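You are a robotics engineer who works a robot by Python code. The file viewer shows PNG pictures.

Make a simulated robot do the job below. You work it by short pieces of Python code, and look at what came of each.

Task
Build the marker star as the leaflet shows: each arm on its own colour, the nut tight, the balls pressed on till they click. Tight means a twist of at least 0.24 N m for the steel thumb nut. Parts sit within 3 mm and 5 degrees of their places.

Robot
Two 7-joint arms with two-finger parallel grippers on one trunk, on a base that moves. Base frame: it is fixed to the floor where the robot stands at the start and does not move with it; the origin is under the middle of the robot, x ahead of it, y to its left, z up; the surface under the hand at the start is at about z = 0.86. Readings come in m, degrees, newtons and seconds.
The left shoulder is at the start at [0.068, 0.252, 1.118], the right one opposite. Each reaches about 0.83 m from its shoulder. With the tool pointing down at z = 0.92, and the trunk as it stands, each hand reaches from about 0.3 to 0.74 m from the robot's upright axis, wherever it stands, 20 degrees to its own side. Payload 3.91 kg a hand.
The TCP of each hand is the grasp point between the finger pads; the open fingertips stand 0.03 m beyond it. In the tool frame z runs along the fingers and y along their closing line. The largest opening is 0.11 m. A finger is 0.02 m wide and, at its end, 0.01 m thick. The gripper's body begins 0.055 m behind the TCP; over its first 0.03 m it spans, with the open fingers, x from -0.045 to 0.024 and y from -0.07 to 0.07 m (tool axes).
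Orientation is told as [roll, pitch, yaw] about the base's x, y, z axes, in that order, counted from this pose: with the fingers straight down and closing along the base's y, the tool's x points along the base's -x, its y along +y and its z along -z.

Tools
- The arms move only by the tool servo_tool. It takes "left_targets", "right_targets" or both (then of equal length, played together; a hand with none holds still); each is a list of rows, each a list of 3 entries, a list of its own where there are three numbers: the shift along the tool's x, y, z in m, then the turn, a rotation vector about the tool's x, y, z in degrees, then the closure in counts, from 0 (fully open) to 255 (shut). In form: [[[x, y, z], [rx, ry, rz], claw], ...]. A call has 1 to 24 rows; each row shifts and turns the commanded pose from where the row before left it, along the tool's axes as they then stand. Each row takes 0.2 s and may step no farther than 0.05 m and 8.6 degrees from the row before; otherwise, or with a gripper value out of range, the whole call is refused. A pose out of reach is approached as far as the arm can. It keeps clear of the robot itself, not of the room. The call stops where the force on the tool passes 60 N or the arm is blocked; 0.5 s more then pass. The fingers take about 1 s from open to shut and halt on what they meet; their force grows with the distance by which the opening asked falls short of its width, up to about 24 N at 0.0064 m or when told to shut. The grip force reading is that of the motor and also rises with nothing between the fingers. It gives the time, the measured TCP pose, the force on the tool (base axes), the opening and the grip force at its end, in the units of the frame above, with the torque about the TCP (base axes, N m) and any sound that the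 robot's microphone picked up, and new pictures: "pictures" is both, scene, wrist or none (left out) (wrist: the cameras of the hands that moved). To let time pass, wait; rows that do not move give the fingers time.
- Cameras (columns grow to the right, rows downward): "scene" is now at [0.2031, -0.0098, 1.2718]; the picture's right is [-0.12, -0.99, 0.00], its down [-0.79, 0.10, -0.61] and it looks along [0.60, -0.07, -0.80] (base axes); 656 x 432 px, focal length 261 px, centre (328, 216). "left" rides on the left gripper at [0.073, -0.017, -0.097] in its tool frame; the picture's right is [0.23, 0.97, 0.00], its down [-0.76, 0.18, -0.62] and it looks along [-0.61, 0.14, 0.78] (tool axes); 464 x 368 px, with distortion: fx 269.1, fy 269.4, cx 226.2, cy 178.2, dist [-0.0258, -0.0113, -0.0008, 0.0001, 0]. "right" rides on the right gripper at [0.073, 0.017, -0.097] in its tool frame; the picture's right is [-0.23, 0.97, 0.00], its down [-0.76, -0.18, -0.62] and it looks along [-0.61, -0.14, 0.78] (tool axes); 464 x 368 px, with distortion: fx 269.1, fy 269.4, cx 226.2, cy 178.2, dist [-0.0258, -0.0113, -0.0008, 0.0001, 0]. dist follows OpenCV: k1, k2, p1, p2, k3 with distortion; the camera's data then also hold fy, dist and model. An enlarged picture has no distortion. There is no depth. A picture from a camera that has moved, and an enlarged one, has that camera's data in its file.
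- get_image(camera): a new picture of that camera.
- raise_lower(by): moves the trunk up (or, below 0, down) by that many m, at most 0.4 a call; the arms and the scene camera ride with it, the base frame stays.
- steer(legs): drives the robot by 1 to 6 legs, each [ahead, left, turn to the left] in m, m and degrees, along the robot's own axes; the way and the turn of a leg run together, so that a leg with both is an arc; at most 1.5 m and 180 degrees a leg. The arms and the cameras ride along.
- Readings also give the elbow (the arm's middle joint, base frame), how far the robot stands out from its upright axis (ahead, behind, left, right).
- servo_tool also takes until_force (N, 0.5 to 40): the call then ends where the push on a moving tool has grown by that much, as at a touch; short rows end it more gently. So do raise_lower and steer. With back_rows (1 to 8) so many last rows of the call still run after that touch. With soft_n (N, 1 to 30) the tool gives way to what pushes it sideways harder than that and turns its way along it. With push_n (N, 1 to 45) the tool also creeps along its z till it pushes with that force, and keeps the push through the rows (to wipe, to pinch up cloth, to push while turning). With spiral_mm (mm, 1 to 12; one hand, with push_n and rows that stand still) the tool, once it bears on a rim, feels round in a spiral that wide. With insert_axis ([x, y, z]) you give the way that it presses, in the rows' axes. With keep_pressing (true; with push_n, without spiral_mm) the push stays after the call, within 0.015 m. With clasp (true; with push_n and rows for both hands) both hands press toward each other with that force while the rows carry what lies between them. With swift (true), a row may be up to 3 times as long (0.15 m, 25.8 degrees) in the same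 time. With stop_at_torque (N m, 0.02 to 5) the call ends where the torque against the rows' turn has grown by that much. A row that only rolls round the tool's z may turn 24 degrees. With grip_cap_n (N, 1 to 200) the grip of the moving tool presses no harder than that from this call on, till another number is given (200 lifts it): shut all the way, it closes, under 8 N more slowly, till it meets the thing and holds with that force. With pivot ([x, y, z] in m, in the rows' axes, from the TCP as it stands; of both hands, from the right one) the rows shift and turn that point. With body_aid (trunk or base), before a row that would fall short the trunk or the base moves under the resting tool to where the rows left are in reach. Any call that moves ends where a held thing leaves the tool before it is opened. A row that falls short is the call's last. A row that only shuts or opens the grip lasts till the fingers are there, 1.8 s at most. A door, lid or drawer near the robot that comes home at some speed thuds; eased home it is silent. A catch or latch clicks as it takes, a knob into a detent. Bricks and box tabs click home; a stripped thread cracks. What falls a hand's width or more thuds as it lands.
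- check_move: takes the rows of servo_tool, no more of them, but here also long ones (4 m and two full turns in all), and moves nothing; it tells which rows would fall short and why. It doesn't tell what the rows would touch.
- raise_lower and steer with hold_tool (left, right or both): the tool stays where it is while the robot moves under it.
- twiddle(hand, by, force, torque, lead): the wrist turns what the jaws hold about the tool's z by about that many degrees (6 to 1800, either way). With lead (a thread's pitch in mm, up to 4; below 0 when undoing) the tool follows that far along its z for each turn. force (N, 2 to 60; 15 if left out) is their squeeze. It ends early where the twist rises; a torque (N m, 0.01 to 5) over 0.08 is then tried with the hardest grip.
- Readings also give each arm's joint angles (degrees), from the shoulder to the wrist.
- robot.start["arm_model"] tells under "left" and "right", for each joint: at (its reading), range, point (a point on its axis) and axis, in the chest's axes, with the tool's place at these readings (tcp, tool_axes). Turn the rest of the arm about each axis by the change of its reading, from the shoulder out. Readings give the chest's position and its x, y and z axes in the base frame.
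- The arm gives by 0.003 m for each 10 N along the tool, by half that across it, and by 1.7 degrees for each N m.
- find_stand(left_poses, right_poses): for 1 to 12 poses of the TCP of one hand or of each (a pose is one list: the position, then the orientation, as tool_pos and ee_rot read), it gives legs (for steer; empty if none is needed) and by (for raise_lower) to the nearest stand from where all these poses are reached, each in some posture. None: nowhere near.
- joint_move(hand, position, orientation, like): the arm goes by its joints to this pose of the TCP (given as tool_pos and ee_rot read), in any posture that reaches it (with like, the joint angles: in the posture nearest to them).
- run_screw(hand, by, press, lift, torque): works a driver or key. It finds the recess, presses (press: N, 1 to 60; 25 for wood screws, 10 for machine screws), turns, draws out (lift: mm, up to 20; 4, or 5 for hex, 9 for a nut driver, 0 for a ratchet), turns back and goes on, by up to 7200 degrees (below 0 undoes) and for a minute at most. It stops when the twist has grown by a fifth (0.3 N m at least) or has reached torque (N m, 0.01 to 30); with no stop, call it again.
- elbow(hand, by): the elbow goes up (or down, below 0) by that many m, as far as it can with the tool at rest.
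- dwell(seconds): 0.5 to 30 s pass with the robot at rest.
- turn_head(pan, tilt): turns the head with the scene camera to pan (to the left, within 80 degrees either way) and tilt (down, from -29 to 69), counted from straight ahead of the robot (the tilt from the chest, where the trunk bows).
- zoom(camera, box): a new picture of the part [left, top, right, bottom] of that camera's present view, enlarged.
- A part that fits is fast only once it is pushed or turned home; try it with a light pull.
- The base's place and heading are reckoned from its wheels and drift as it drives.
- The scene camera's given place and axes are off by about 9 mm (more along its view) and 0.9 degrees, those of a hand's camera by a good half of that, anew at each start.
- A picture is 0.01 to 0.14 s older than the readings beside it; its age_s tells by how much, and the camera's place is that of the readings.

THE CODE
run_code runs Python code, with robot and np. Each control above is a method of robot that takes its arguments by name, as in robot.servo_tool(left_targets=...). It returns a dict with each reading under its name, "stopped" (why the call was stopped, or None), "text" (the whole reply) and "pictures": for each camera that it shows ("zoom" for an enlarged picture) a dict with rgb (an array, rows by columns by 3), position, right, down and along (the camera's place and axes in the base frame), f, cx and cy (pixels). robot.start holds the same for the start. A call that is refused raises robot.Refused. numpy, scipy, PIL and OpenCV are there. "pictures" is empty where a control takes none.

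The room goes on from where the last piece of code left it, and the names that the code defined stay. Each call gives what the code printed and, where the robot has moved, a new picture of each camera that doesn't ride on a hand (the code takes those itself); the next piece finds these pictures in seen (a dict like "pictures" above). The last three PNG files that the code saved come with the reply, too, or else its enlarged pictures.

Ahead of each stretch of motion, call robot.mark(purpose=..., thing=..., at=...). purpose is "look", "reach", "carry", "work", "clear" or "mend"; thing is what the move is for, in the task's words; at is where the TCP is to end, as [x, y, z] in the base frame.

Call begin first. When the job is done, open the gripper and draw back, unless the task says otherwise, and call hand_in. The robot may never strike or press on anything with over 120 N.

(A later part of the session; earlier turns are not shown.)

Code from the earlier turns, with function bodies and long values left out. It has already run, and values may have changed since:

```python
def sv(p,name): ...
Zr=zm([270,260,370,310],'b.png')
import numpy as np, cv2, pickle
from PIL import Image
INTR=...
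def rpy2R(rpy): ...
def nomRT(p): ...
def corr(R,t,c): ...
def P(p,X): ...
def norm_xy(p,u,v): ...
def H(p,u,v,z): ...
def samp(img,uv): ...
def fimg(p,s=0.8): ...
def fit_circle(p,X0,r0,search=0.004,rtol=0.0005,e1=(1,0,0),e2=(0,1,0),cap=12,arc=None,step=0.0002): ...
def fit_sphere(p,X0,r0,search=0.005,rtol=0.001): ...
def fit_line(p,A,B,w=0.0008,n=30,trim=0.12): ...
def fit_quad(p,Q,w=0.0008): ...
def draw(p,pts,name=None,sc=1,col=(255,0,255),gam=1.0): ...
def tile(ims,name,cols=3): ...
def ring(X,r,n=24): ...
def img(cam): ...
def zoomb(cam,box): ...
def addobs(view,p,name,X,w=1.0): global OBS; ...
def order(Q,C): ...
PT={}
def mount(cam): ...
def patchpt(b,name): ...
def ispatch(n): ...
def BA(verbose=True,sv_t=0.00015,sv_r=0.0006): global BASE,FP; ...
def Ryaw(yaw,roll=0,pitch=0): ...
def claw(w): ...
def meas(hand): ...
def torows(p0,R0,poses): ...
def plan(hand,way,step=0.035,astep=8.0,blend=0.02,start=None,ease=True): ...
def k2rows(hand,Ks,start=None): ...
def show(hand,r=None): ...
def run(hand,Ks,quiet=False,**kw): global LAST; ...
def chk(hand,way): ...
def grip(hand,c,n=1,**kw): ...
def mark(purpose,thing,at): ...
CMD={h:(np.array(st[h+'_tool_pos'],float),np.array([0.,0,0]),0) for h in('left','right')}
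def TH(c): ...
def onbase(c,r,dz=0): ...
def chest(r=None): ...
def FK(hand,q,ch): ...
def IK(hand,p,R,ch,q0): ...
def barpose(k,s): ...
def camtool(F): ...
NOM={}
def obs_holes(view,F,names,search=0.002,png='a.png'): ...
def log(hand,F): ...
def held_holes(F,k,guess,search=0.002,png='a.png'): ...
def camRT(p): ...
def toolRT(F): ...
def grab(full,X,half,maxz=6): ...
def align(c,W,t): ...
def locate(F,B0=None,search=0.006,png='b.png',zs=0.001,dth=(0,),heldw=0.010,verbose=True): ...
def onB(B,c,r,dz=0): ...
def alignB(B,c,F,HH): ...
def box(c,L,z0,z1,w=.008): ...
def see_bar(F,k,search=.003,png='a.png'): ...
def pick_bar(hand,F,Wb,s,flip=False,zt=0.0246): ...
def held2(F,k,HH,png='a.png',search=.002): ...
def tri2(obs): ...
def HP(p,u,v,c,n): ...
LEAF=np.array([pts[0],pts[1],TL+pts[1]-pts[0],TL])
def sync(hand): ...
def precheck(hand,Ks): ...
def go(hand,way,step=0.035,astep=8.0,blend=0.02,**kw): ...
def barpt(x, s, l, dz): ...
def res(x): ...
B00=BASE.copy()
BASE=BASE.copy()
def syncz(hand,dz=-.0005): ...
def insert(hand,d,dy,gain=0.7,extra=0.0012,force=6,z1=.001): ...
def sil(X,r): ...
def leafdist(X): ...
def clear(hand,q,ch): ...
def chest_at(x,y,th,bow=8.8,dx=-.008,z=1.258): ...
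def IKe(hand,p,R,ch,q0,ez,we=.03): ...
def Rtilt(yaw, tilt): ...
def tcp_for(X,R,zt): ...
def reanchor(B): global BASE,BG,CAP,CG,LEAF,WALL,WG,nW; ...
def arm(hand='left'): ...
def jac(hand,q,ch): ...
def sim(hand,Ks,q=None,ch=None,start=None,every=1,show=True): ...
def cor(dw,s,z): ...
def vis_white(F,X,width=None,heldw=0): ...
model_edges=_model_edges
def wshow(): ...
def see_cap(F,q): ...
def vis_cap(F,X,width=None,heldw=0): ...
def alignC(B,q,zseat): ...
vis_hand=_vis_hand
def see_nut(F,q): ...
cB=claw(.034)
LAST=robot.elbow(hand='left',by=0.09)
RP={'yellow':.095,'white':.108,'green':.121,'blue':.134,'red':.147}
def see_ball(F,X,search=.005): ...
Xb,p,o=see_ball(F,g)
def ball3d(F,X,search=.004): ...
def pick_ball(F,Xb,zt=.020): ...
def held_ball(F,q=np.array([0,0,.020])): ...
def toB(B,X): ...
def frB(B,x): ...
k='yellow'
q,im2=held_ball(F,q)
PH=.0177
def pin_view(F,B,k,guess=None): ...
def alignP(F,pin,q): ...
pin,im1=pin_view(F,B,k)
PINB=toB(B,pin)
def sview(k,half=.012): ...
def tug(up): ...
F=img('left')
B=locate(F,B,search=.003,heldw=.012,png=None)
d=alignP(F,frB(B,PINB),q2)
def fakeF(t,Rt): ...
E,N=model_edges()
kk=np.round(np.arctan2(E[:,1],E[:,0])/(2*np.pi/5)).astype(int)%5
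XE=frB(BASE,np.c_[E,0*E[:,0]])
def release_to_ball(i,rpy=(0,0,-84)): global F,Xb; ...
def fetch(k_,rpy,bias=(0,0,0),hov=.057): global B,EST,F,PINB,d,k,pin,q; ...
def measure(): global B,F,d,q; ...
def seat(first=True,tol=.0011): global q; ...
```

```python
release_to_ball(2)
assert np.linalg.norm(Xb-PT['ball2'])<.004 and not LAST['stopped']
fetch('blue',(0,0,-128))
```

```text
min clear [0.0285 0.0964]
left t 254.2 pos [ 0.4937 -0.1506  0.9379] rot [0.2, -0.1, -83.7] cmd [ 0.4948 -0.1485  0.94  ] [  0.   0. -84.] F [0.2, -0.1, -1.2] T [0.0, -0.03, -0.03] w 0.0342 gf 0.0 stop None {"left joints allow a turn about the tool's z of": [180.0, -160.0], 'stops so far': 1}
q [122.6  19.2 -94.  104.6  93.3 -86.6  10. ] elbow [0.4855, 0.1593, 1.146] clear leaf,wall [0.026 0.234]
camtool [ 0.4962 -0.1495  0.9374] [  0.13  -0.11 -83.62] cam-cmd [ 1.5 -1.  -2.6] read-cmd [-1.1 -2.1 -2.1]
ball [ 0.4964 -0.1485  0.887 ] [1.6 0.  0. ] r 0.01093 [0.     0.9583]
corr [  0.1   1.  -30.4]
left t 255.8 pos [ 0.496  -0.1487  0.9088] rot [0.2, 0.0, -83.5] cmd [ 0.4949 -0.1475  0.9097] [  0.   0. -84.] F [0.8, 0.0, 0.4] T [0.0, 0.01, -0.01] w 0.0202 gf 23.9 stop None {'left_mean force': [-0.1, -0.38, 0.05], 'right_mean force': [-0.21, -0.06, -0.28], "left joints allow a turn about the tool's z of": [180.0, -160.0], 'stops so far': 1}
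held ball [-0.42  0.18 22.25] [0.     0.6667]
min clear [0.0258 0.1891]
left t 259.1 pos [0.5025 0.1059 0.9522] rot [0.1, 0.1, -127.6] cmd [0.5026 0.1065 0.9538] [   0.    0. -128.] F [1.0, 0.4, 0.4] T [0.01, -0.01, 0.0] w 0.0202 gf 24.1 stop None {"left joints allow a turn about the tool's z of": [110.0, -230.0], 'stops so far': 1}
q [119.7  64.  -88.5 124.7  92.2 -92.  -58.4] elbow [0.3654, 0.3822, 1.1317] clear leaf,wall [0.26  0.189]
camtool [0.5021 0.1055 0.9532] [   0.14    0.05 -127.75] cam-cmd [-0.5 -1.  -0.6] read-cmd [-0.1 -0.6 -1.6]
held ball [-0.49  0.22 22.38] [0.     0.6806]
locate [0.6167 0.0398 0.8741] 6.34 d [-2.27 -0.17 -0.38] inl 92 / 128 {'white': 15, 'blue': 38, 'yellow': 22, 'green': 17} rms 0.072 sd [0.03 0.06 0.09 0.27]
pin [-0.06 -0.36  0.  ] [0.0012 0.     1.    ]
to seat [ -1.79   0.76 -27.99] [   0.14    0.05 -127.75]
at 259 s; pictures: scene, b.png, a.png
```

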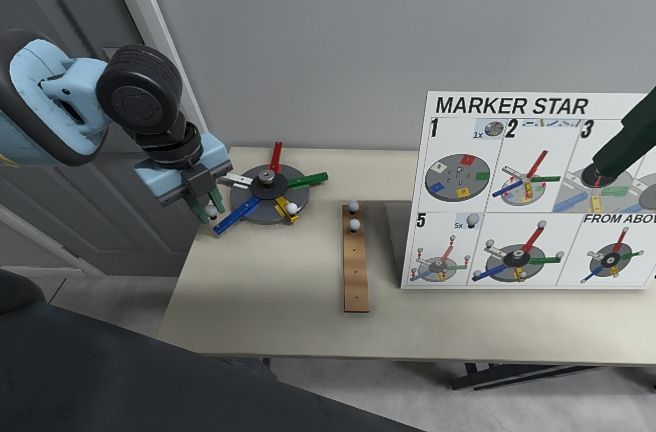

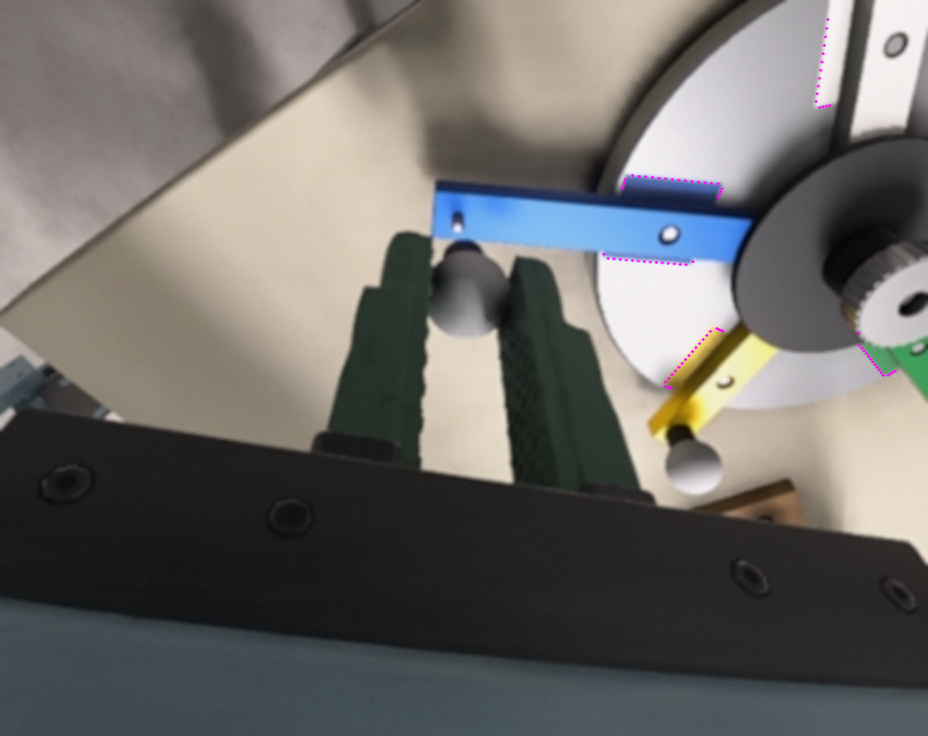

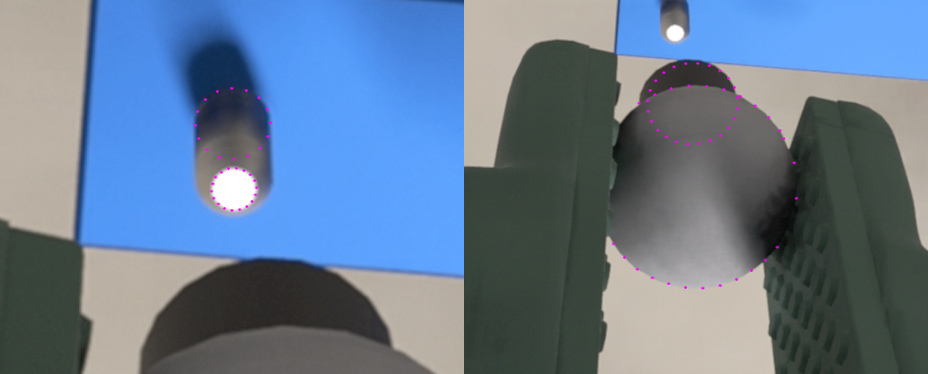

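```python
seat()
```

```text
left t 260.5 pos [0.5013 0.1058 0.9344] rot [0.1, 0.1, -127.6] cmd [0.5013 0.1071 0.9356] [   0.    0. -128.] F [0.9, 0.0, -0.1] T [0.0, 0.02, 0.02] w 0.0202 gf 23.6 stop None {"left joints allow a turn about the tool's z of": [110.0, -230.0], 'stops so far': 1}
locate [0.6183 0.0401 0.875 ] 6.38 d [-0.72  0.18  0.47] inl 90 / 125 {'white': 17, 'blue': 38, 'yellow': 23, 'green': 12} rms 0.047 sd [0.03 0.06 0.07 0.24]
to seat [-0.6   0.25 -9.7 ] [   0.19   -0.15 -127.68]
left t 262.1 pos [0.5008 0.1057 0.924 ] rot [0.6, 0.3, -127.6] cmd [0.5009 0.1072 0.9219] [   0.    0. -128.] F [1.9, 1.7, 10.3] T [0.0, -0.08, -0.02] w 0.0202 gf 24.2 stop None {"left joints allow a turn about the tool's z of": [110.0, -230.0], 'heard': 'snap', 'stops so far': 1}
locate [0.6178 0.0402 0.8739] 6.34 d [-1.2   0.25 -0.59] inl 81 / 116 {'white': 17, 'blue': 36, 'yellow': 24, 'green': 4} rms 0.063 sd [0.04 0.06 0.07 0.37]
to seat [-0.21  0.45 -0.28] [   0.55    0.24 -127.6 ]
left t 263.0 pos [0.5009 0.1057 0.9244] rot [0.5, 0.1, -127.5] cmd [0.5009 0.1072 0.9279] [   0.    0. -128.] F [2.5, -0.8, -4.0] T [-0.09, -0.17, 0.01] w 0.0202 gf 23.2 stop None {'left_mean force': [3.12, -0.69, -3.9], 'right_mean force': [-0.12, 0.24, 0.37], "left joints allow a turn about the tool's z of": [110.0, -230.0], 'stops so far': 1}
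locate [0.6176 0.0405 0.8742] 6.37 d [-1.41  0.53 -0.29] inl 82 / 118 {'white': 17, 'blue': 36, 'yellow': 24, 'green': 5} rms 0.068 sd [0.03 0.06 0.07 0.36]
to seat [-0.22  0.47 -0.67] [   0.47    0.07 -127.59]
held ball [-0.43  0.22 22.31] [0.     0.6806]
at 263 s; pictures: scene, b.png, a.png
```

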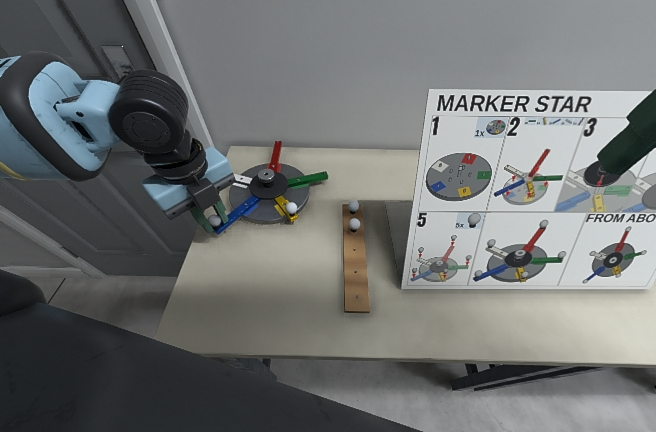

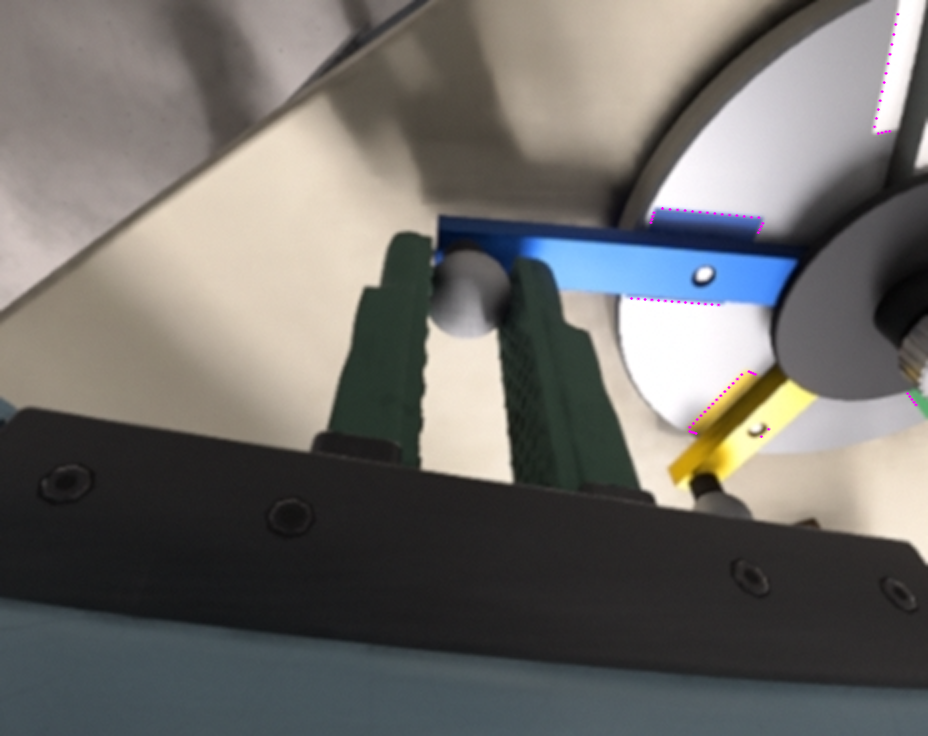

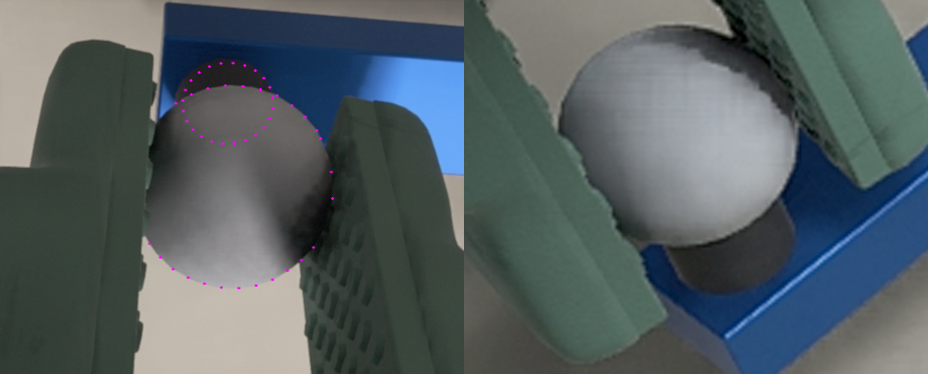

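```python
print({y:np.bincount(kk[vis_hand(fakeF(onbase('green',RP['green'],.039)-rpy2R([0,-10,y])[:,2]*.02,rpy2R([0,-10,y])),XE,.02,.012)],minlength=5).tolist() for y in range(-180,41,20)})
release_to_ball(3,(0,-10,-84))
assert np.linalg.norm(Xb-PT['ball3'])<.004 and not LAST['stopped']
fetch('green',(0,-10,-5))
```

```text
{-180: [21, 0, 44, 44, 42], -160: [0, 0, 0, 44, 44], -140: [0, 12, 0, 44, 44], -120: [0, 11, 10, 22, 32], -100: [0, 0, 5, 3, 21], -80: [0, 0, 0, 0, 18], -60: [0, 8, 0, 0, 21], -40: [22, 12, 0, 0, 32], -20: [30, 0, 10, 0, 44], 0: [44, 0, 0, 0, 44], 20: [44, 22, 0, 16, 42], 40: [6, 44, 17, 32, 28]}
min clear [0.045  0.1906]
left t 266.8 pos [ 0.5378 -0.1421  0.9396] rot [0.2, -10.2, -83.6] cmd [ 0.5379 -0.1405  0.9399] [  0. -10. -84.] F [-1.0, -0.6, -0.3] T [0.01, -0.01, -0.02] w 0.0342 gf 0.0 stop None {"left joints allow a turn about the tool's z of": [170.0, -170.0], 'stops so far': 1}
q [119.2  25.8 -90.6 102.4  90.6 -79.6   1.7] elbow [0.4798, 0.1943, 1.1269] clear leaf,wall [0.045 0.21 ]
camtool [ 0.5392 -0.142   0.9389] [ -0.02 -10.14 -83.58] cam-cmd [ 1.3 -1.4 -1. ] read-cmd [-0.1 -1.6 -0.3]
ball [ 0.5397 -0.1454  0.8872] [ 1.5 -1.4  0. ] r 0.01094 [0. 1.]
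corr [  0.1   0.1 -32. ]
left t 268.5 pos [ 0.5372 -0.1405  0.9072] rot [0.1, -10.2, -83.6] cmd [ 0.538  -0.1404  0.9079] [  0. -10. -84.] F [0.0, 0.4, 0.4] T [0.0, 0.0, -0.02] w 0.0205 gf 23.8 stop None {'left_mean force': [0.18, 0.12, 0.0], 'right_mean force': [-0.22, 0.02, 0.18], "left joints allow a turn about the tool's z of": [170.0, -170.0], 'stops so far': 1}
held ball [-0.76  0.17 19.55] [0.     0.6944]
min clear [0.0461 0.1135]
left t 272.4 pos [ 0.6648 -0.0694  0.9504] rot [0.0, -10.3, -4.7] cmd [ 0.6649 -0.0701  0.9506] [  0. -10.  -5.] F [0.5, -0.7, -0.2] T [0.01, 0.01, 0.03] w 0.0205 gf 24.1 stop None {"left joints allow a turn about the tool's z of": [230.0, -110.0], 'stops so far': 1}
q [123.2  26.6 -94.8  84.   85.8 -83.1  61.6] elbow [0.4789, 0.2011, 1.1453] clear leaf,wall [0.099 0.115]
camtool [ 0.665  -0.0705  0.9504] [  0.11 -10.23  -4.62] cam-cmd [ 0.1 -0.5 -0.2] read-cmd [-0.1  0.7 -0.2]
held ball [-0.96  0.25 19.97] [0.     0.6528]
locate [0.6209 0.0406 0.8736] 6.39 d [ 1.89  0.7  -0.87] inl 58 / 88 {'red': 22, 'green': 36} rms 0.076 sd [0.08 0.15 0.13 1.15]
pin [0.08 0.15 0.  ] [0.0012 0.     0.6667]
to seat [  1.49   1.2  -28.64] [  0.11 -10.23  -4.62]
at 272 s; pictures: scene, b.png, a.png
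```

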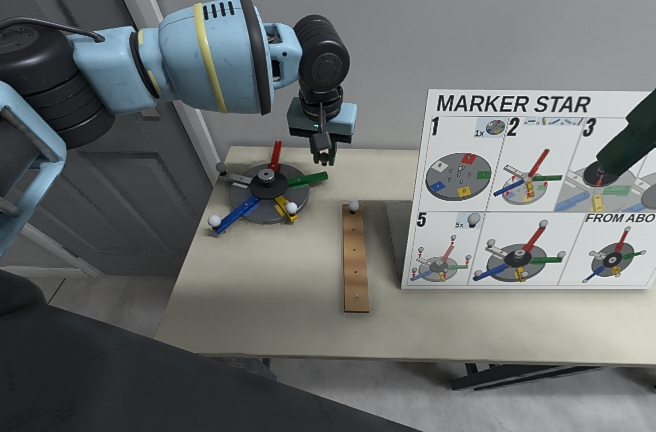

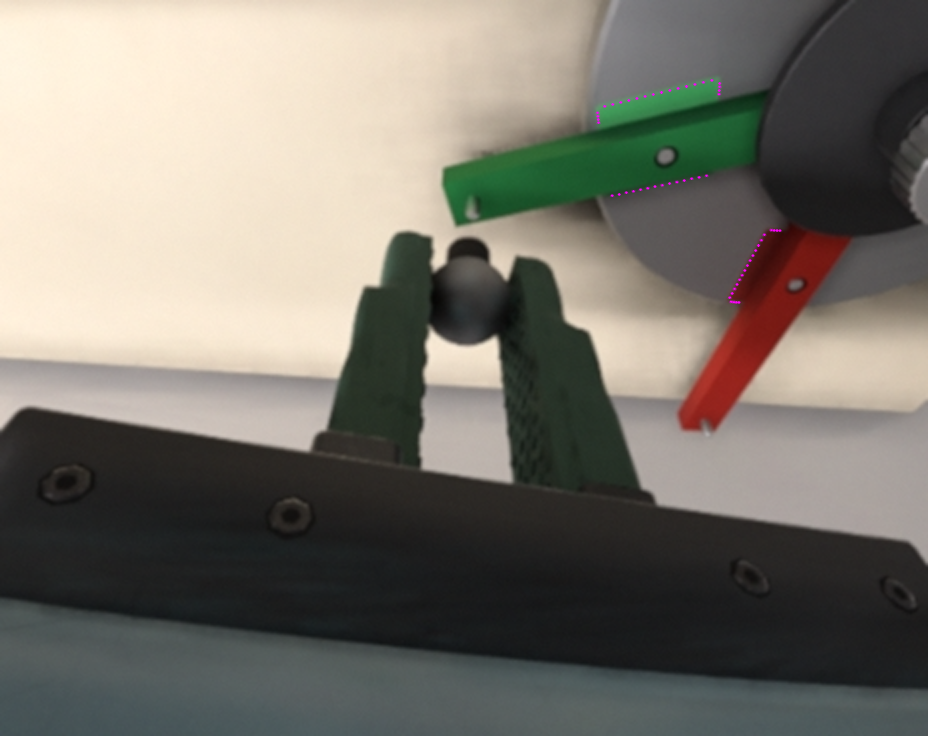

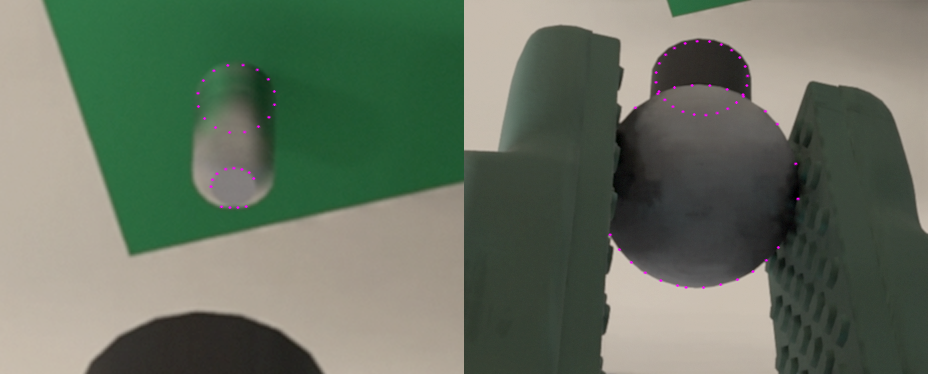

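```python
pr_,imr=pin_view(F,B,'red'); PINR=toB(B,pr_); print(PINR); Image.fromarray(imr).save('c.png')
q=np.array([-.00086,.00021,.01976]); d=alignP(F,pin,q)
seat()
```

```text
pin [-1.67 -2.07  0.  ] [0.0008 0.0001 0.2361]
[ 0.1451 -0.0019  0.0177]
to seat [  1.62   1.22 -28.83] [  0.11 -10.23  -4.62]
left t 273.7 pos [ 0.6647 -0.0681  0.9303] rot [0.0, -10.3, -4.8] cmd [ 0.666  -0.0692  0.9316] [  0. -10.  -5.] F [-0.6, 0.3, 0.0] T [-0.01, 0.01, 0.01] w 0.0205 gf 23.6 stop None {"left joints allow a turn about the tool's z of": [230.0, -110.0], 'stops so far': 1}
locate [0.6221 0.0404 0.8745] 6.36 d [ 3.06  0.48 -0.03] inl 57 / 93 {'red': 22, 'green': 35} rms 0.05 sd [0.05 0.07 0.07 0.73]
to seat [ 0.79  1.14 -9.28] [  0.05 -10.24  -4.76]
left t 274.2 pos [ 0.6659 -0.0678  0.9314] rot [0.0, -10.3, -4.8] cmd [ 0.6666 -0.0683  0.9315] [  0. -10.  -5.] F [-0.1, -0.2, 0.0] T [0.0, 0.02, 0.01] w 0.0205 gf 24.6 stop None {"left joints allow a turn about the tool's z of": [230.0, -110.0], 'stops so far': 1}
locate [0.6208 0.0416 0.8739] 6.36 d [ 1.79  1.71 -0.64] inl 58 / 93 {'red': 22, 'green': 36} rms 0.058 sd [0.05 0.08 0.08 0.73]
to seat [-0.25  0.01 -9.16] [  0.04 -10.23  -4.77]
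left t 275.7 pos [ 0.6657 -0.069   0.922 ] rot [0.1, -10.3, -4.8] cmd [ 0.6664 -0.0683  0.9184] [  0. -10.  -5.] F [-2.8, 0.4, 6.7] T [0.09, 0.06, 0.01] w 0.0205 gf 24.7 stop None {"left joints allow a turn about the tool's z of": [230.0, -110.0], 'heard': 'snap', 'stops so far': 1}
locate [0.6202 0.0414 0.8738] 5.77 d [ 1.2   1.48 -0.73] inl 44 / 95 {'red': 17, 'blue': 0, 'green': 27} rms 0.087 sd [0.07 0.07 0.1  0.81]
to seat [-0.59 -0.81  0.33] [ -0.03 -10.19  -4.71]
left t 276.6 pos [ 0.6658 -0.0689  0.922 ] rot [0.1, -10.2, -4.8] cmd [ 0.6664 -0.0683  0.9233] [  0. -10.  -5.] F [-2.3, 0.1, 0.2] T [0.06, 0.03, 0.05] w 0.0205 gf 24.2 stop None {'left_mean force': [-2.44, 0.05, 0.53], 'right_mean force': [0.34, 0.33, 0.33], "left joints allow a turn about the tool's z of": [230.0, -110.0], 'stops so far': 1}
locate [0.6202 0.0414 0.8737] 5.75 d [ 1.21  1.46 -0.77] inl 45 / 95 {'red': 17, 'blue': 0, 'green': 28} rms 0.09 sd [0.07 0.08 0.11 0.86]
to seat [-0.7  -0.85  0.3 ] [ -0.05 -10.07  -4.7 ]
held ball [-0.9   0.23 19.88] [0.     0.7083]
at 277 s; pictures: scene, c.png, b.png, a.png
```

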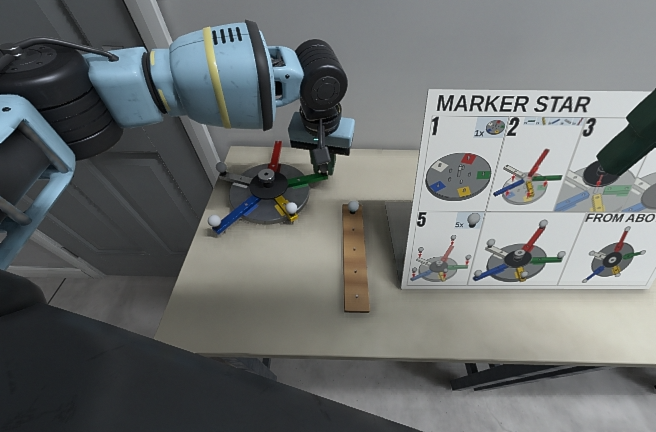

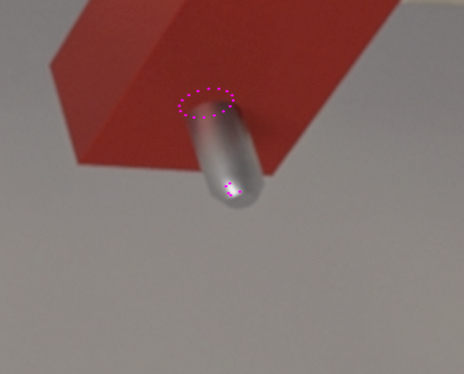

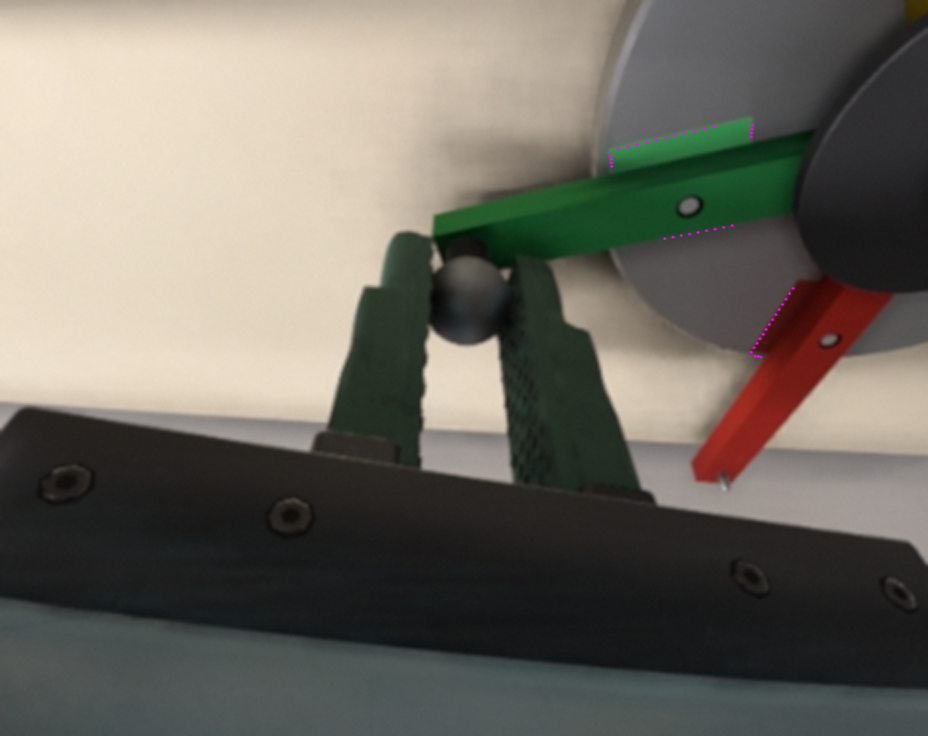

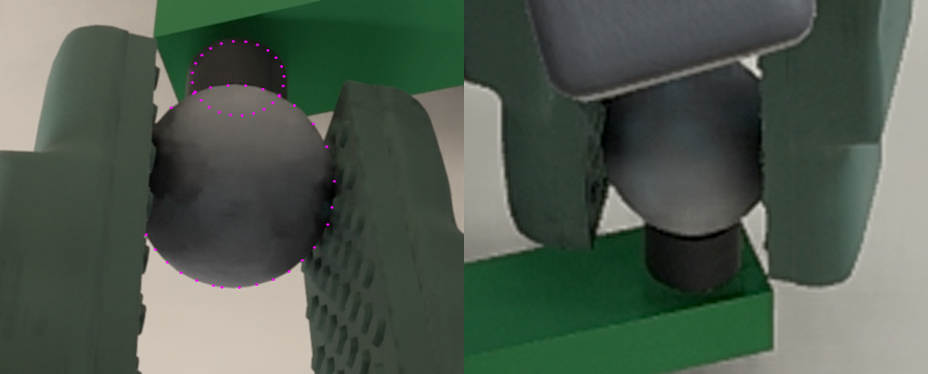

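```python
r=tug(.0018); assert r['left_mean force'][2]<-.8 and not r.get('heard')
def bar_edges(p,A,Bp,w=.0009):
    u=(Bp-A)/np.linalg.norm(Bp-A); n=np.array([-u[1],u[0],0]); L=[fit_line(p,A+n*s*.008,Bp+n*s*.008,w,trim=0) for s in(-1,1)]
    return L,((L[1][0]+L[1][1])-(L[0][0]+L[0][1]))@n/2
a_,b_=[fit_circle(Zr,H(Zr,*uv,.8682),.0033,.001)[0] for uv in[(87,254),(233,230)]]; L,w=bar_edges(Zr,a_,a_+(b_-a_)*3); W0=w*.036/np.linalg.norm(a_-b_); print('red width',W0)
release_to_ball(4,(0,-22,-84))
assert np.linalg.norm(Xb-PT['ball4'])<.005 and not LAST['stopped']
fetch('red',(0,-22,5),bias=(-.002,0,0),hov=.052)
S=img('scene'); tile([F['rgb'],grab(F,onbase('red',.135,.012),.03)['rgb'],sview('red')],'a.png')
```

```text
left t 277.5 pos [ 0.6659 -0.0688  0.9223] rot [0.0, -10.2, -4.7] cmd [ 0.6664 -0.0683  0.9251] [  0. -10.  -5.] F [-0.5, -0.7, -4.8] T [-0.03, 0.01, 0.02] w 0.0205 gf 24.2 stop None {'left_mean force': [-0.71, -0.58, -4.32], 'right_mean force': [0.08, 0.08, -0.01], "left joints allow a turn about the tool's z of": [230.0, -110.0], 'stops so far': 1}
red width 0.015931572036410168
min clear [0.0721 0.1118]
left t 281.7 pos [ 0.581  -0.1342  0.9378] rot [0.0, -21.8, -83.5] cmd [ 0.581  -0.132   0.9389] [  0. -22. -84.] F [-0.3, 0.4, 0.0] T [0.01, 0.02, 0.02] w 0.0344 gf 0.0 stop None {"left joints allow a turn about the tool's z of": [160.0, -180.0], 'stops so far': 1}
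q [115.3  31.6 -87.4  99.1  90.7 -69.8  -8. ] elbow [0.4699, 0.228, 1.1095] clear leaf,wall [0.077 0.166]
camtool [ 0.5823 -0.1335  0.9392] [  0.02 -21.97 -83.43] cam-cmd [ 1.3 -1.5  0.3] read-cmd [ 0.  -2.2 -1.1]
ball [ 0.5838 -0.1423  0.8873] [ 2.  -2.8  0. ] r 0.0111 [0.     0.9722]
corr [  0.6  -1.3 -33.3]
left t 283.3 pos [ 0.5832 -0.1342  0.9041] rot [-0.1, -22.0, -84.0] cmd [ 0.5816 -0.1334  0.9056] [  0. -22. -84.] F [1.0, 0.2, -0.6] T [-0.01, -0.01, 0.0] w 0.0204 gf 24.2 stop None {'left_mean force': [-0.3, -0.03, -0.11], 'right_mean force': [0.18, -0.2, -0.09], "left joints allow a turn about the tool's z of": [160.0, -180.0], 'stops so far': 1}
held ball [-0.12  0.16 17.97] [0.    0.625]
min clear [0.0761 0.0306]
left t 287.7 pos [0.7545 0.0568 0.9435] rot [0.1, -22.0, 5.3] cmd [0.7563 0.0556 0.9431] [  0. -22.   5.] F [-0.3, -0.4, -0.9] T [0.02, -0.03, -0.03] w 0.0204 gf 24.1 stop None {"left joints allow a turn about the tool's z of": [230.0, -120.0], 'stops so far': 1}
q [120.2  37.4 -93.7  77.4  73.9 -75.3  56.3] elbow [0.4583, 0.2609, 1.1285] clear leaf,wall [0.227 0.032]
camtool [0.7554 0.0562 0.9423] [  0.07 -22.1    5.24] cam-cmd [-0.9  0.6 -0.8] read-cmd [-1.8  1.2  0.4]
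held ball [-0.3   0.23 18.4 ] [0.     0.6806]
at 288 s; pictures: scene, a.png
```

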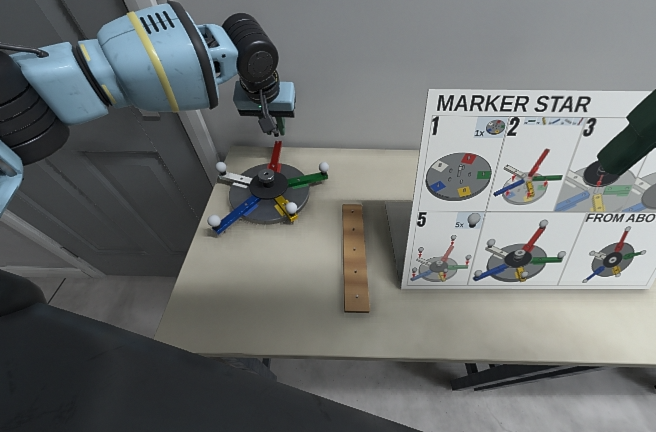

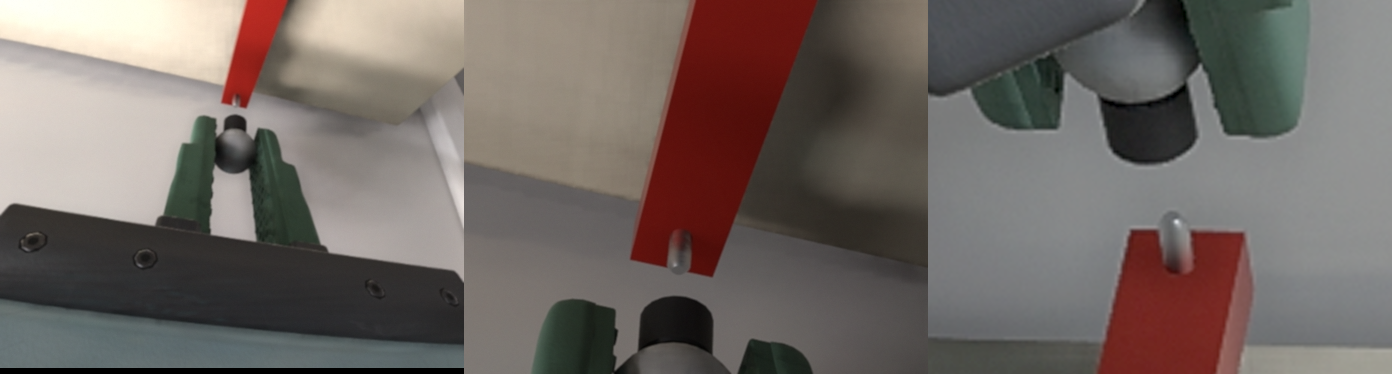

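```python
def locate_red(F,pin0,png='b.png'):
    th=TH('red'); u=np.array([np.cos(th),np.sin(th),0]); n=np.array([-u[1],u[0],0]); c=camRT(F)[1]
    top=pin0-[0,0,.008]; p=grab(F,top-u*.02,.017)
    for it in range(4):
        A,Bp=top-u*.04,top-u*.008
        lr=fit_line(p,A+n*.008,Bp+n*.008,.0025 if it==0 else .0005,trim=0); u=(lr[1]-lr[0])/np.linalg.norm(lr[1]-lr[0]); n=np.array([-u[1],u[0],0])
        top=top+n*((lr[1]-top)@n-.008); A,Bp=top-u*.04,top-u*.008
        lb=fit_line(p,A-n*.008-[0,0,.01],Bp-n*.008-[0,0,.01],.0004,trim=0); lt=fit_line(p,A-n*.008,Bp-n*.008,.00035,trim=0)
        eb=((lb[0]+lb[1])/2-top)@n+.008; et=((lt[0]+lt[1])/2-top)@n+.008
        if it==0: print('edge errs',round(eb*1e3,3),round(et*1e3,3),'dir',np.degrees(np.arctan2(u[1],u[0])).round(2))
        top=c+(top-c)*.016/(.016-(eb+et)/2)
    p2=grab(F,top+u*.003,.01)
    le=[fit_line(p2,top+u*.0078+n*a,top+u*.0078+n*b,.003,trim=0,n=12) for a,b in((-.0075,-.005),(.0062,.0076))]
    e=[((l[0]+l[1])/2-top)@u for l in le]; end=top+u*np.mean(e); print('end',end,np.round(e,5))
    if png: tile([draw(p,[np.linspace(l[0],l[1],12) for l in(lr,lb,lt)],gam=.7),draw(p2,[np.linspace(l[0],l[1],3) for l in le]+[ring(end-u*EO,.002,16),ring(end-u*EO+[0,0,.008],.0011,10)],gam=.7)],png)
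    return end-u*EO+[0,0,.008]
EO=.008
pin=locate_red(F,onbase('red',.147,PH)); print(pin,'model',onbase('red',.147,PH)); q=np.array([-.00021,.0002,.0182]); d=alignP(F,pin,q)
```

```text
edge errs 0.091 0.128 dir 5.98
end [0.7745 0.0578 0.8833] [0.0087 0.0087]
[0.7665 0.057  0.8913] model [0.7651 0.0564 0.8922]
to seat [  4.1   -0.04 -23.19] [  0.07 -22.1    5.24]
at 288 s; pictures: b.png
```

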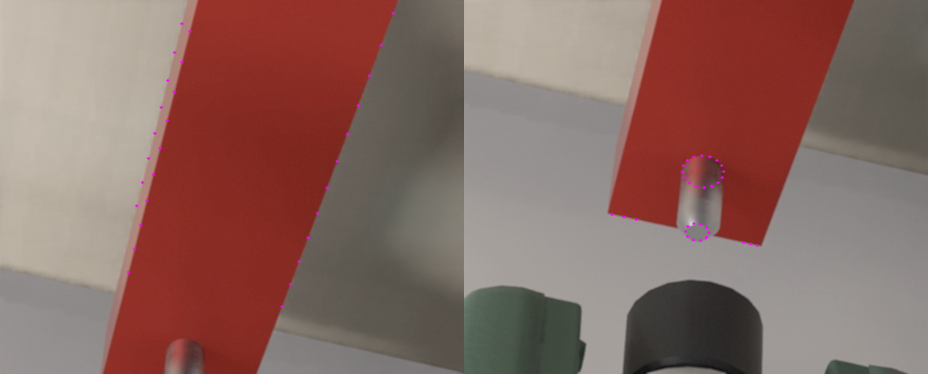

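```python
p0,r0,_=CMD['left']; dd=d*[.85,.85,1]
go('left',[(p0+dd+[0,0,.016],r0,255),(p0+dd+[0,0,.0105],r0,255)],step=0.005,blend=.003)
F=img('left'); log('left',F); pin=locate_red(F,pin); d=alignP(F,pin,q); q2,im2=held_ball(F,q); tile([im2,sview('red')],'a.png')
```

```text
left t 288.9 pos [0.7579 0.0558 0.9285] rot [0.1, -22.1, 5.1] cmd [0.7598 0.0556 0.9304] [  0. -22.   5.] F [-0.2, 0.5, 0.3] T [-0.03, -0.01, 0.0] w 0.0204 gf 23.7 stop None {"left joints allow a turn about the tool's z of": [230.0, -120.0], 'stops so far': 1}
camtool [0.7599 0.0569 0.9295] [  0.12 -22.09   5.14] cam-cmd [ 0.1  1.3 -0.9] read-cmd [-1.9  0.2 -1.9]
edge errs -0.116 -0.079 dir 5.84
end [0.7749 0.0586 0.884 ] [0.0096 0.0086]
to seat [ 0.09  0.02 -9.77] [  0.12 -22.09   5.14]
held ball [-0.27  0.22 18.35] [0.     0.6806]
at 289 s; pictures: scene, b.png, a.png
```

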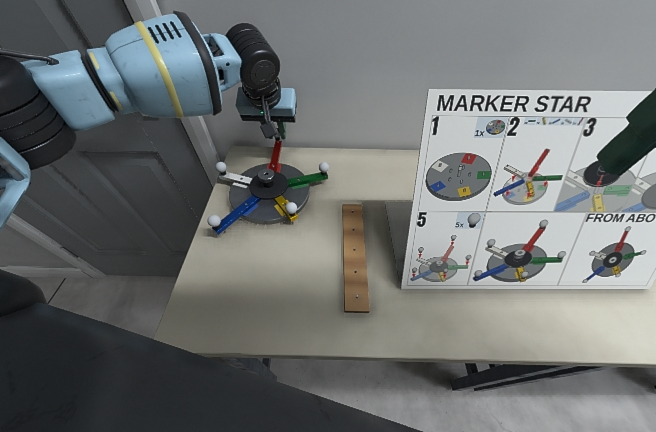

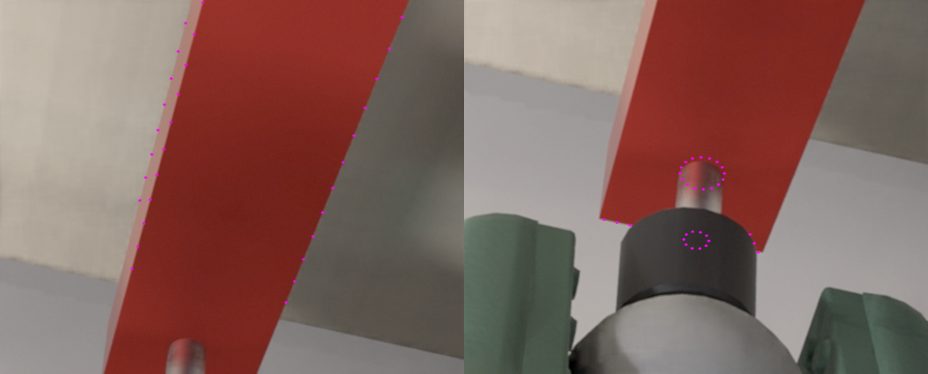

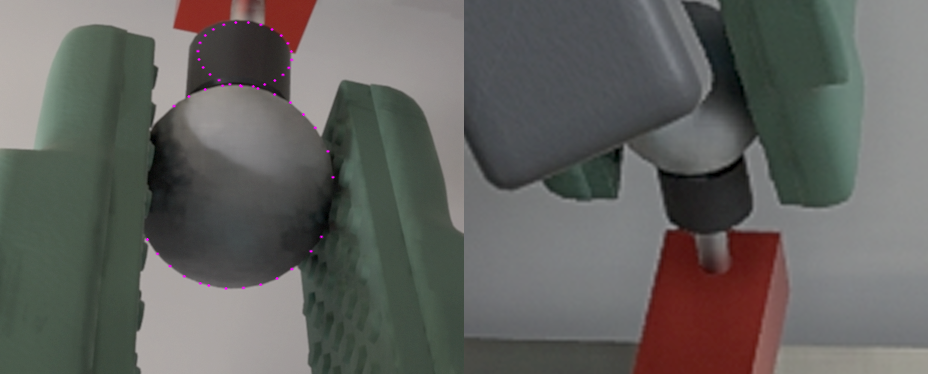

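```python
mark('work','ball on the red arm',CMD['left'][0]+d)
r=insert('left',np.array([.0003,.0004,d[2]]),0,gain=1,z1=.0008,force=14,extra=.004)
F=img('left'); log('left',F); q2,im2=held_ball(F,q); s1=sview('red')
if r.get('heard') and not r['stopped']:
    r=tug(float(np.clip((r['left_force'][2]+2.5)/1800,.0045,.006)))
tile([im2,s1,sview('red')],'a.png')
```

```text
left t 290.3 pos [0.7585 0.0575 0.9195] rot [0.3, -22.1, 5.1] cmd [0.7601 0.056  0.9167] [  0. -22.   5.] F [-1.6, 0.1, 5.4] T [0.11, 0.05, 0.03] w 0.0204 gf 24.2 stop None {"left joints allow a turn about the tool's z of": [230.0, -120.0], 'heard': 'snap', 'stops so far': 1}
camtool [0.7597 0.0571 0.9193] [  0.2  -22.19   5.18] cam-cmd [-0.4  1.1  2.7] read-cmd [-1.6  1.5  2.8]
held ball [-0.31  0.24 18.41] [0.     0.6528]
left t 291.2 pos [0.7585 0.0575 0.9196] rot [0.1, -21.9, 5.2] cmd [0.7601 0.056  0.9212] [  0. -22.   5.] F [-0.8, 2.0, -2.5] T [0.22, 0.0, 0.03] w 0.0204 gf 23.7 stop None {'left_mean force': [-0.93, 1.08, -1.55], 'right_mean force': [-0.02, 0.36, 0.01], "left joints allow a turn about the tool's z of": [230.0, -120.0], 'stops so far': 1}
at 291 s; pictures: scene, a.png
```

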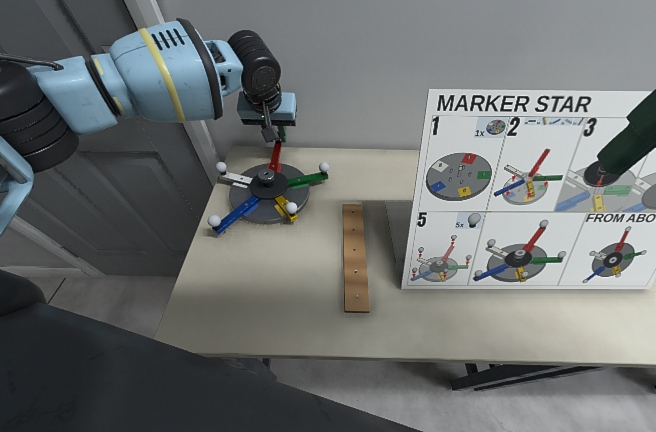

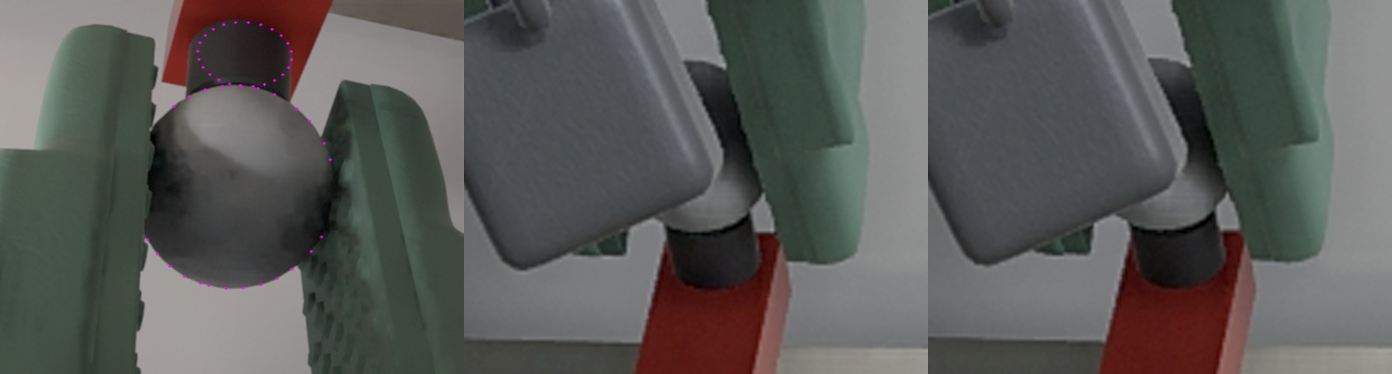

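```python
p0,r0,_=CMD['left']; end=np.array([.48,.20,1.08])
mark('clear','marker star',end)
grip('left',claw(.04),quiet=True)
go('left',[(p0+[-.018,-.002,.06],r0,claw(.04)),(end,[0,0,-10],0)],blend=.025); arm()
S=img('scene'); Bs=locate(S,search=.004,png=None,zs=.0002); print('base moved',np.linalg.norm(Bs[:2]-B00[:2]),np.degrees(Bs[3]-B00[3]))
sv(grab(S,BASE[:3]+[0,0,.01],.115),'a.png'); ims=[]
for k_ in RP:
    X=onB(Bs,k_,RP[k_],.0287); p=grab(S,X,.02); o=fit_sphere(p,X,.011,.003,.0003); print(k_,((o[0]-X)*1e3).round(1),np.round(o[1:4],4)); ims.append(sview(k_))
p=grab(S,Bs[:3]+[0,0,.025],.02); ims.append(draw(p,[],sc=1.5,gam=.6)[137:511,260:724]); tile(ims,'b.png')
draw(S,[LEAF],'c.png',1.5)
```

```text
left t 294.9 pos [0.4767 0.1981 1.0791] rot [-0.1, -0.2, -9.7] cmd [0.48 0.2  1.08] [  0.   0. -10.] F [0.3, 0.2, -0.2] T [-0.02, 0.04, -0.01] w 0.1098 gf 0.0 stop None {"left joints allow a turn about the tool's z of": [220.0, -120.0], 'stops so far': 1}
q [ 135.4   76.8  -81.2  122.2  107.8 -109.    47.6] elbow [0.2954, 0.4266, 1.1591] clear leaf,wall [0.35  0.258]
locate [0.619  0.04   0.8752] 6.31 d [0.03 0.1  0.73] inl 113 / 220 {'red': 24, 'white': 22, 'blue': 20, 'yellow': 28, 'green': 19} rms 0.104 sd [0.14 0.07 0.16 0.25]
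base moved 0.04186678567354574 0.4944010463908785
yellow [ 0.5 -0.2  0.4] [0.0109 0.0001 0.9444]
white [-0.2  0.3 -0.1] [0.0109 0.0001 0.8472]
green [0.1 0.7 0.2] [0.0109 0.0001 0.9306]
blue [ 0.2 -0.3 -0. ] [0.0109 0.0001 0.9167]
red [-0.1 -0.6 -0.4] [0.0109 0.0001 0.8472]
at 295 s; pictures: scene, a.png, b.png, c.png
```

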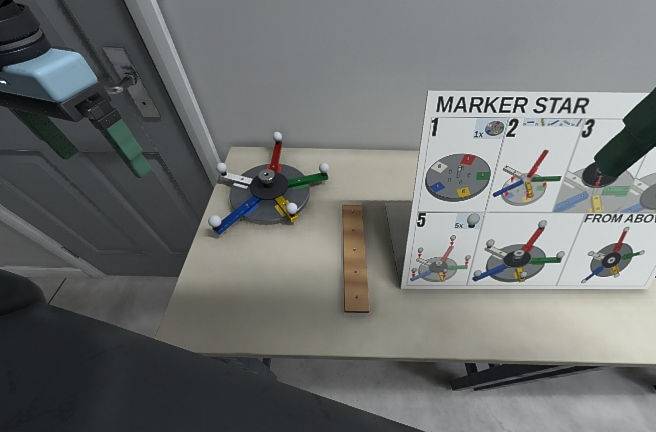

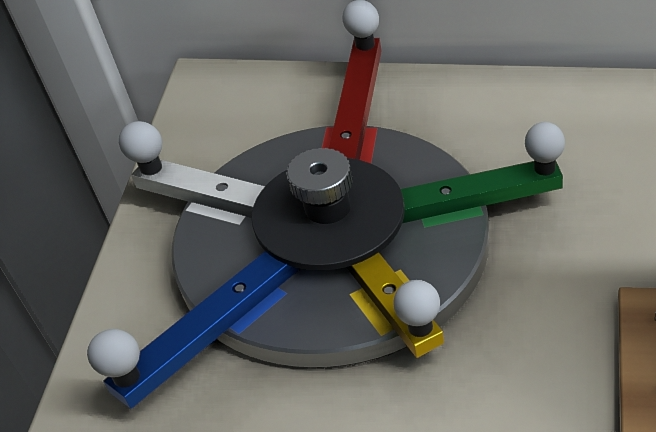

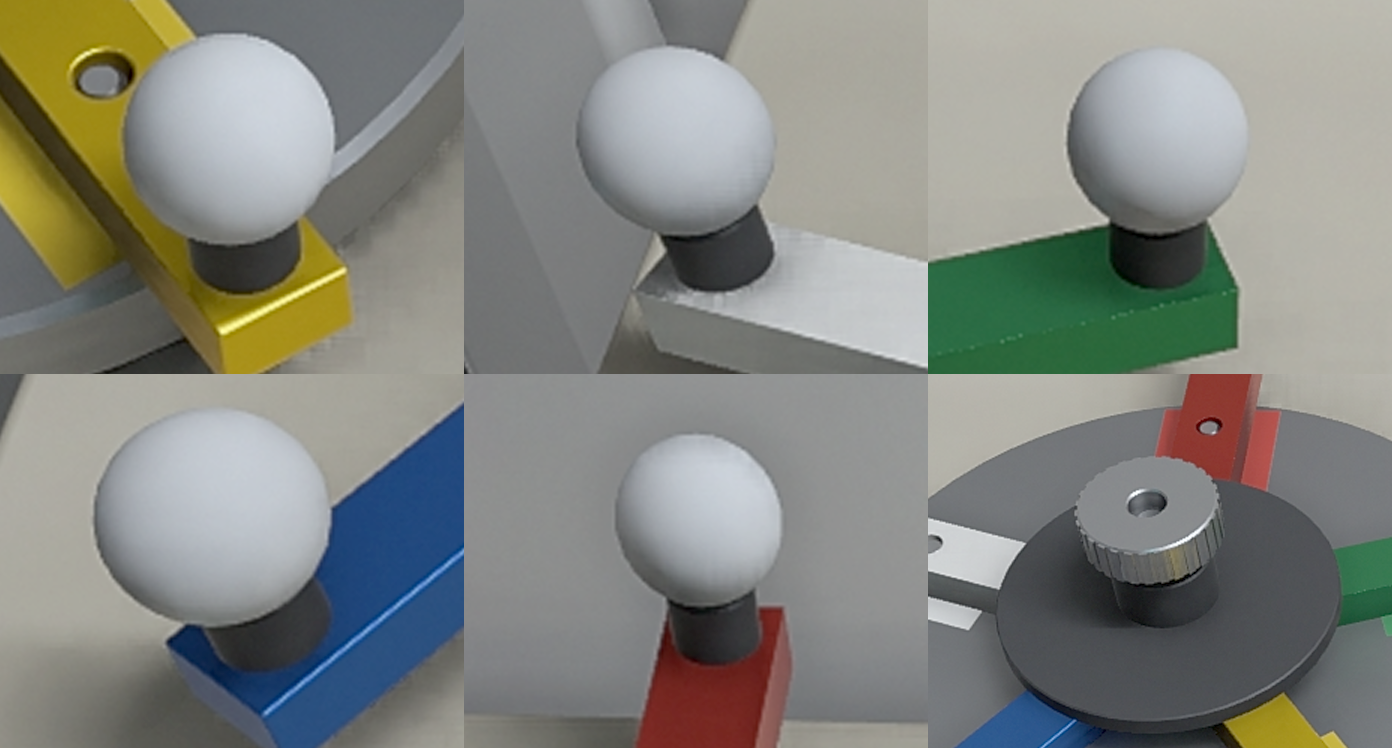

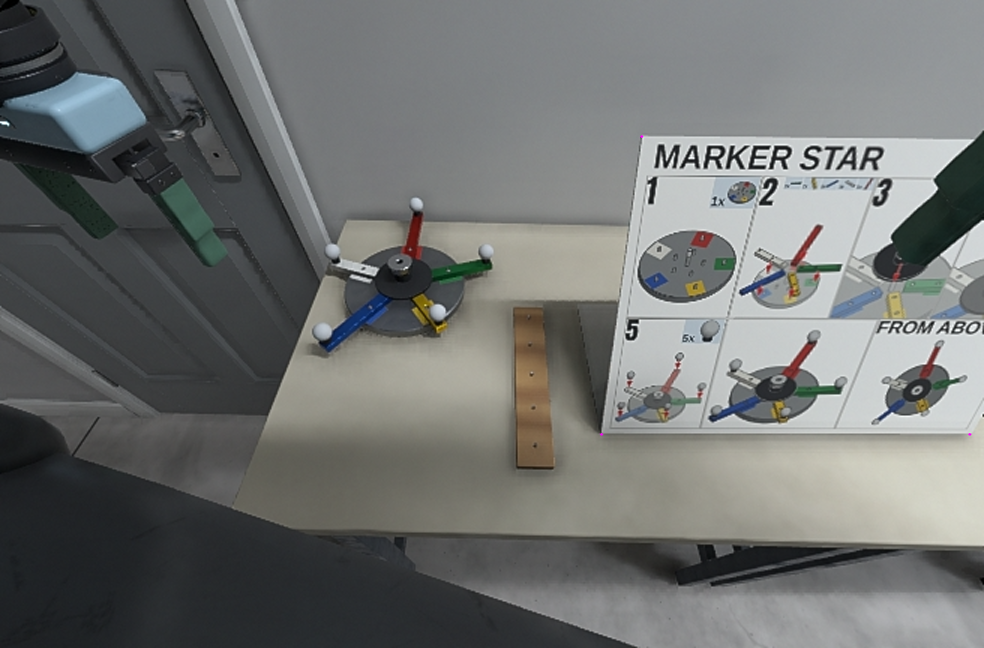

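Request:
hand_in()

```text
Handed in.
```

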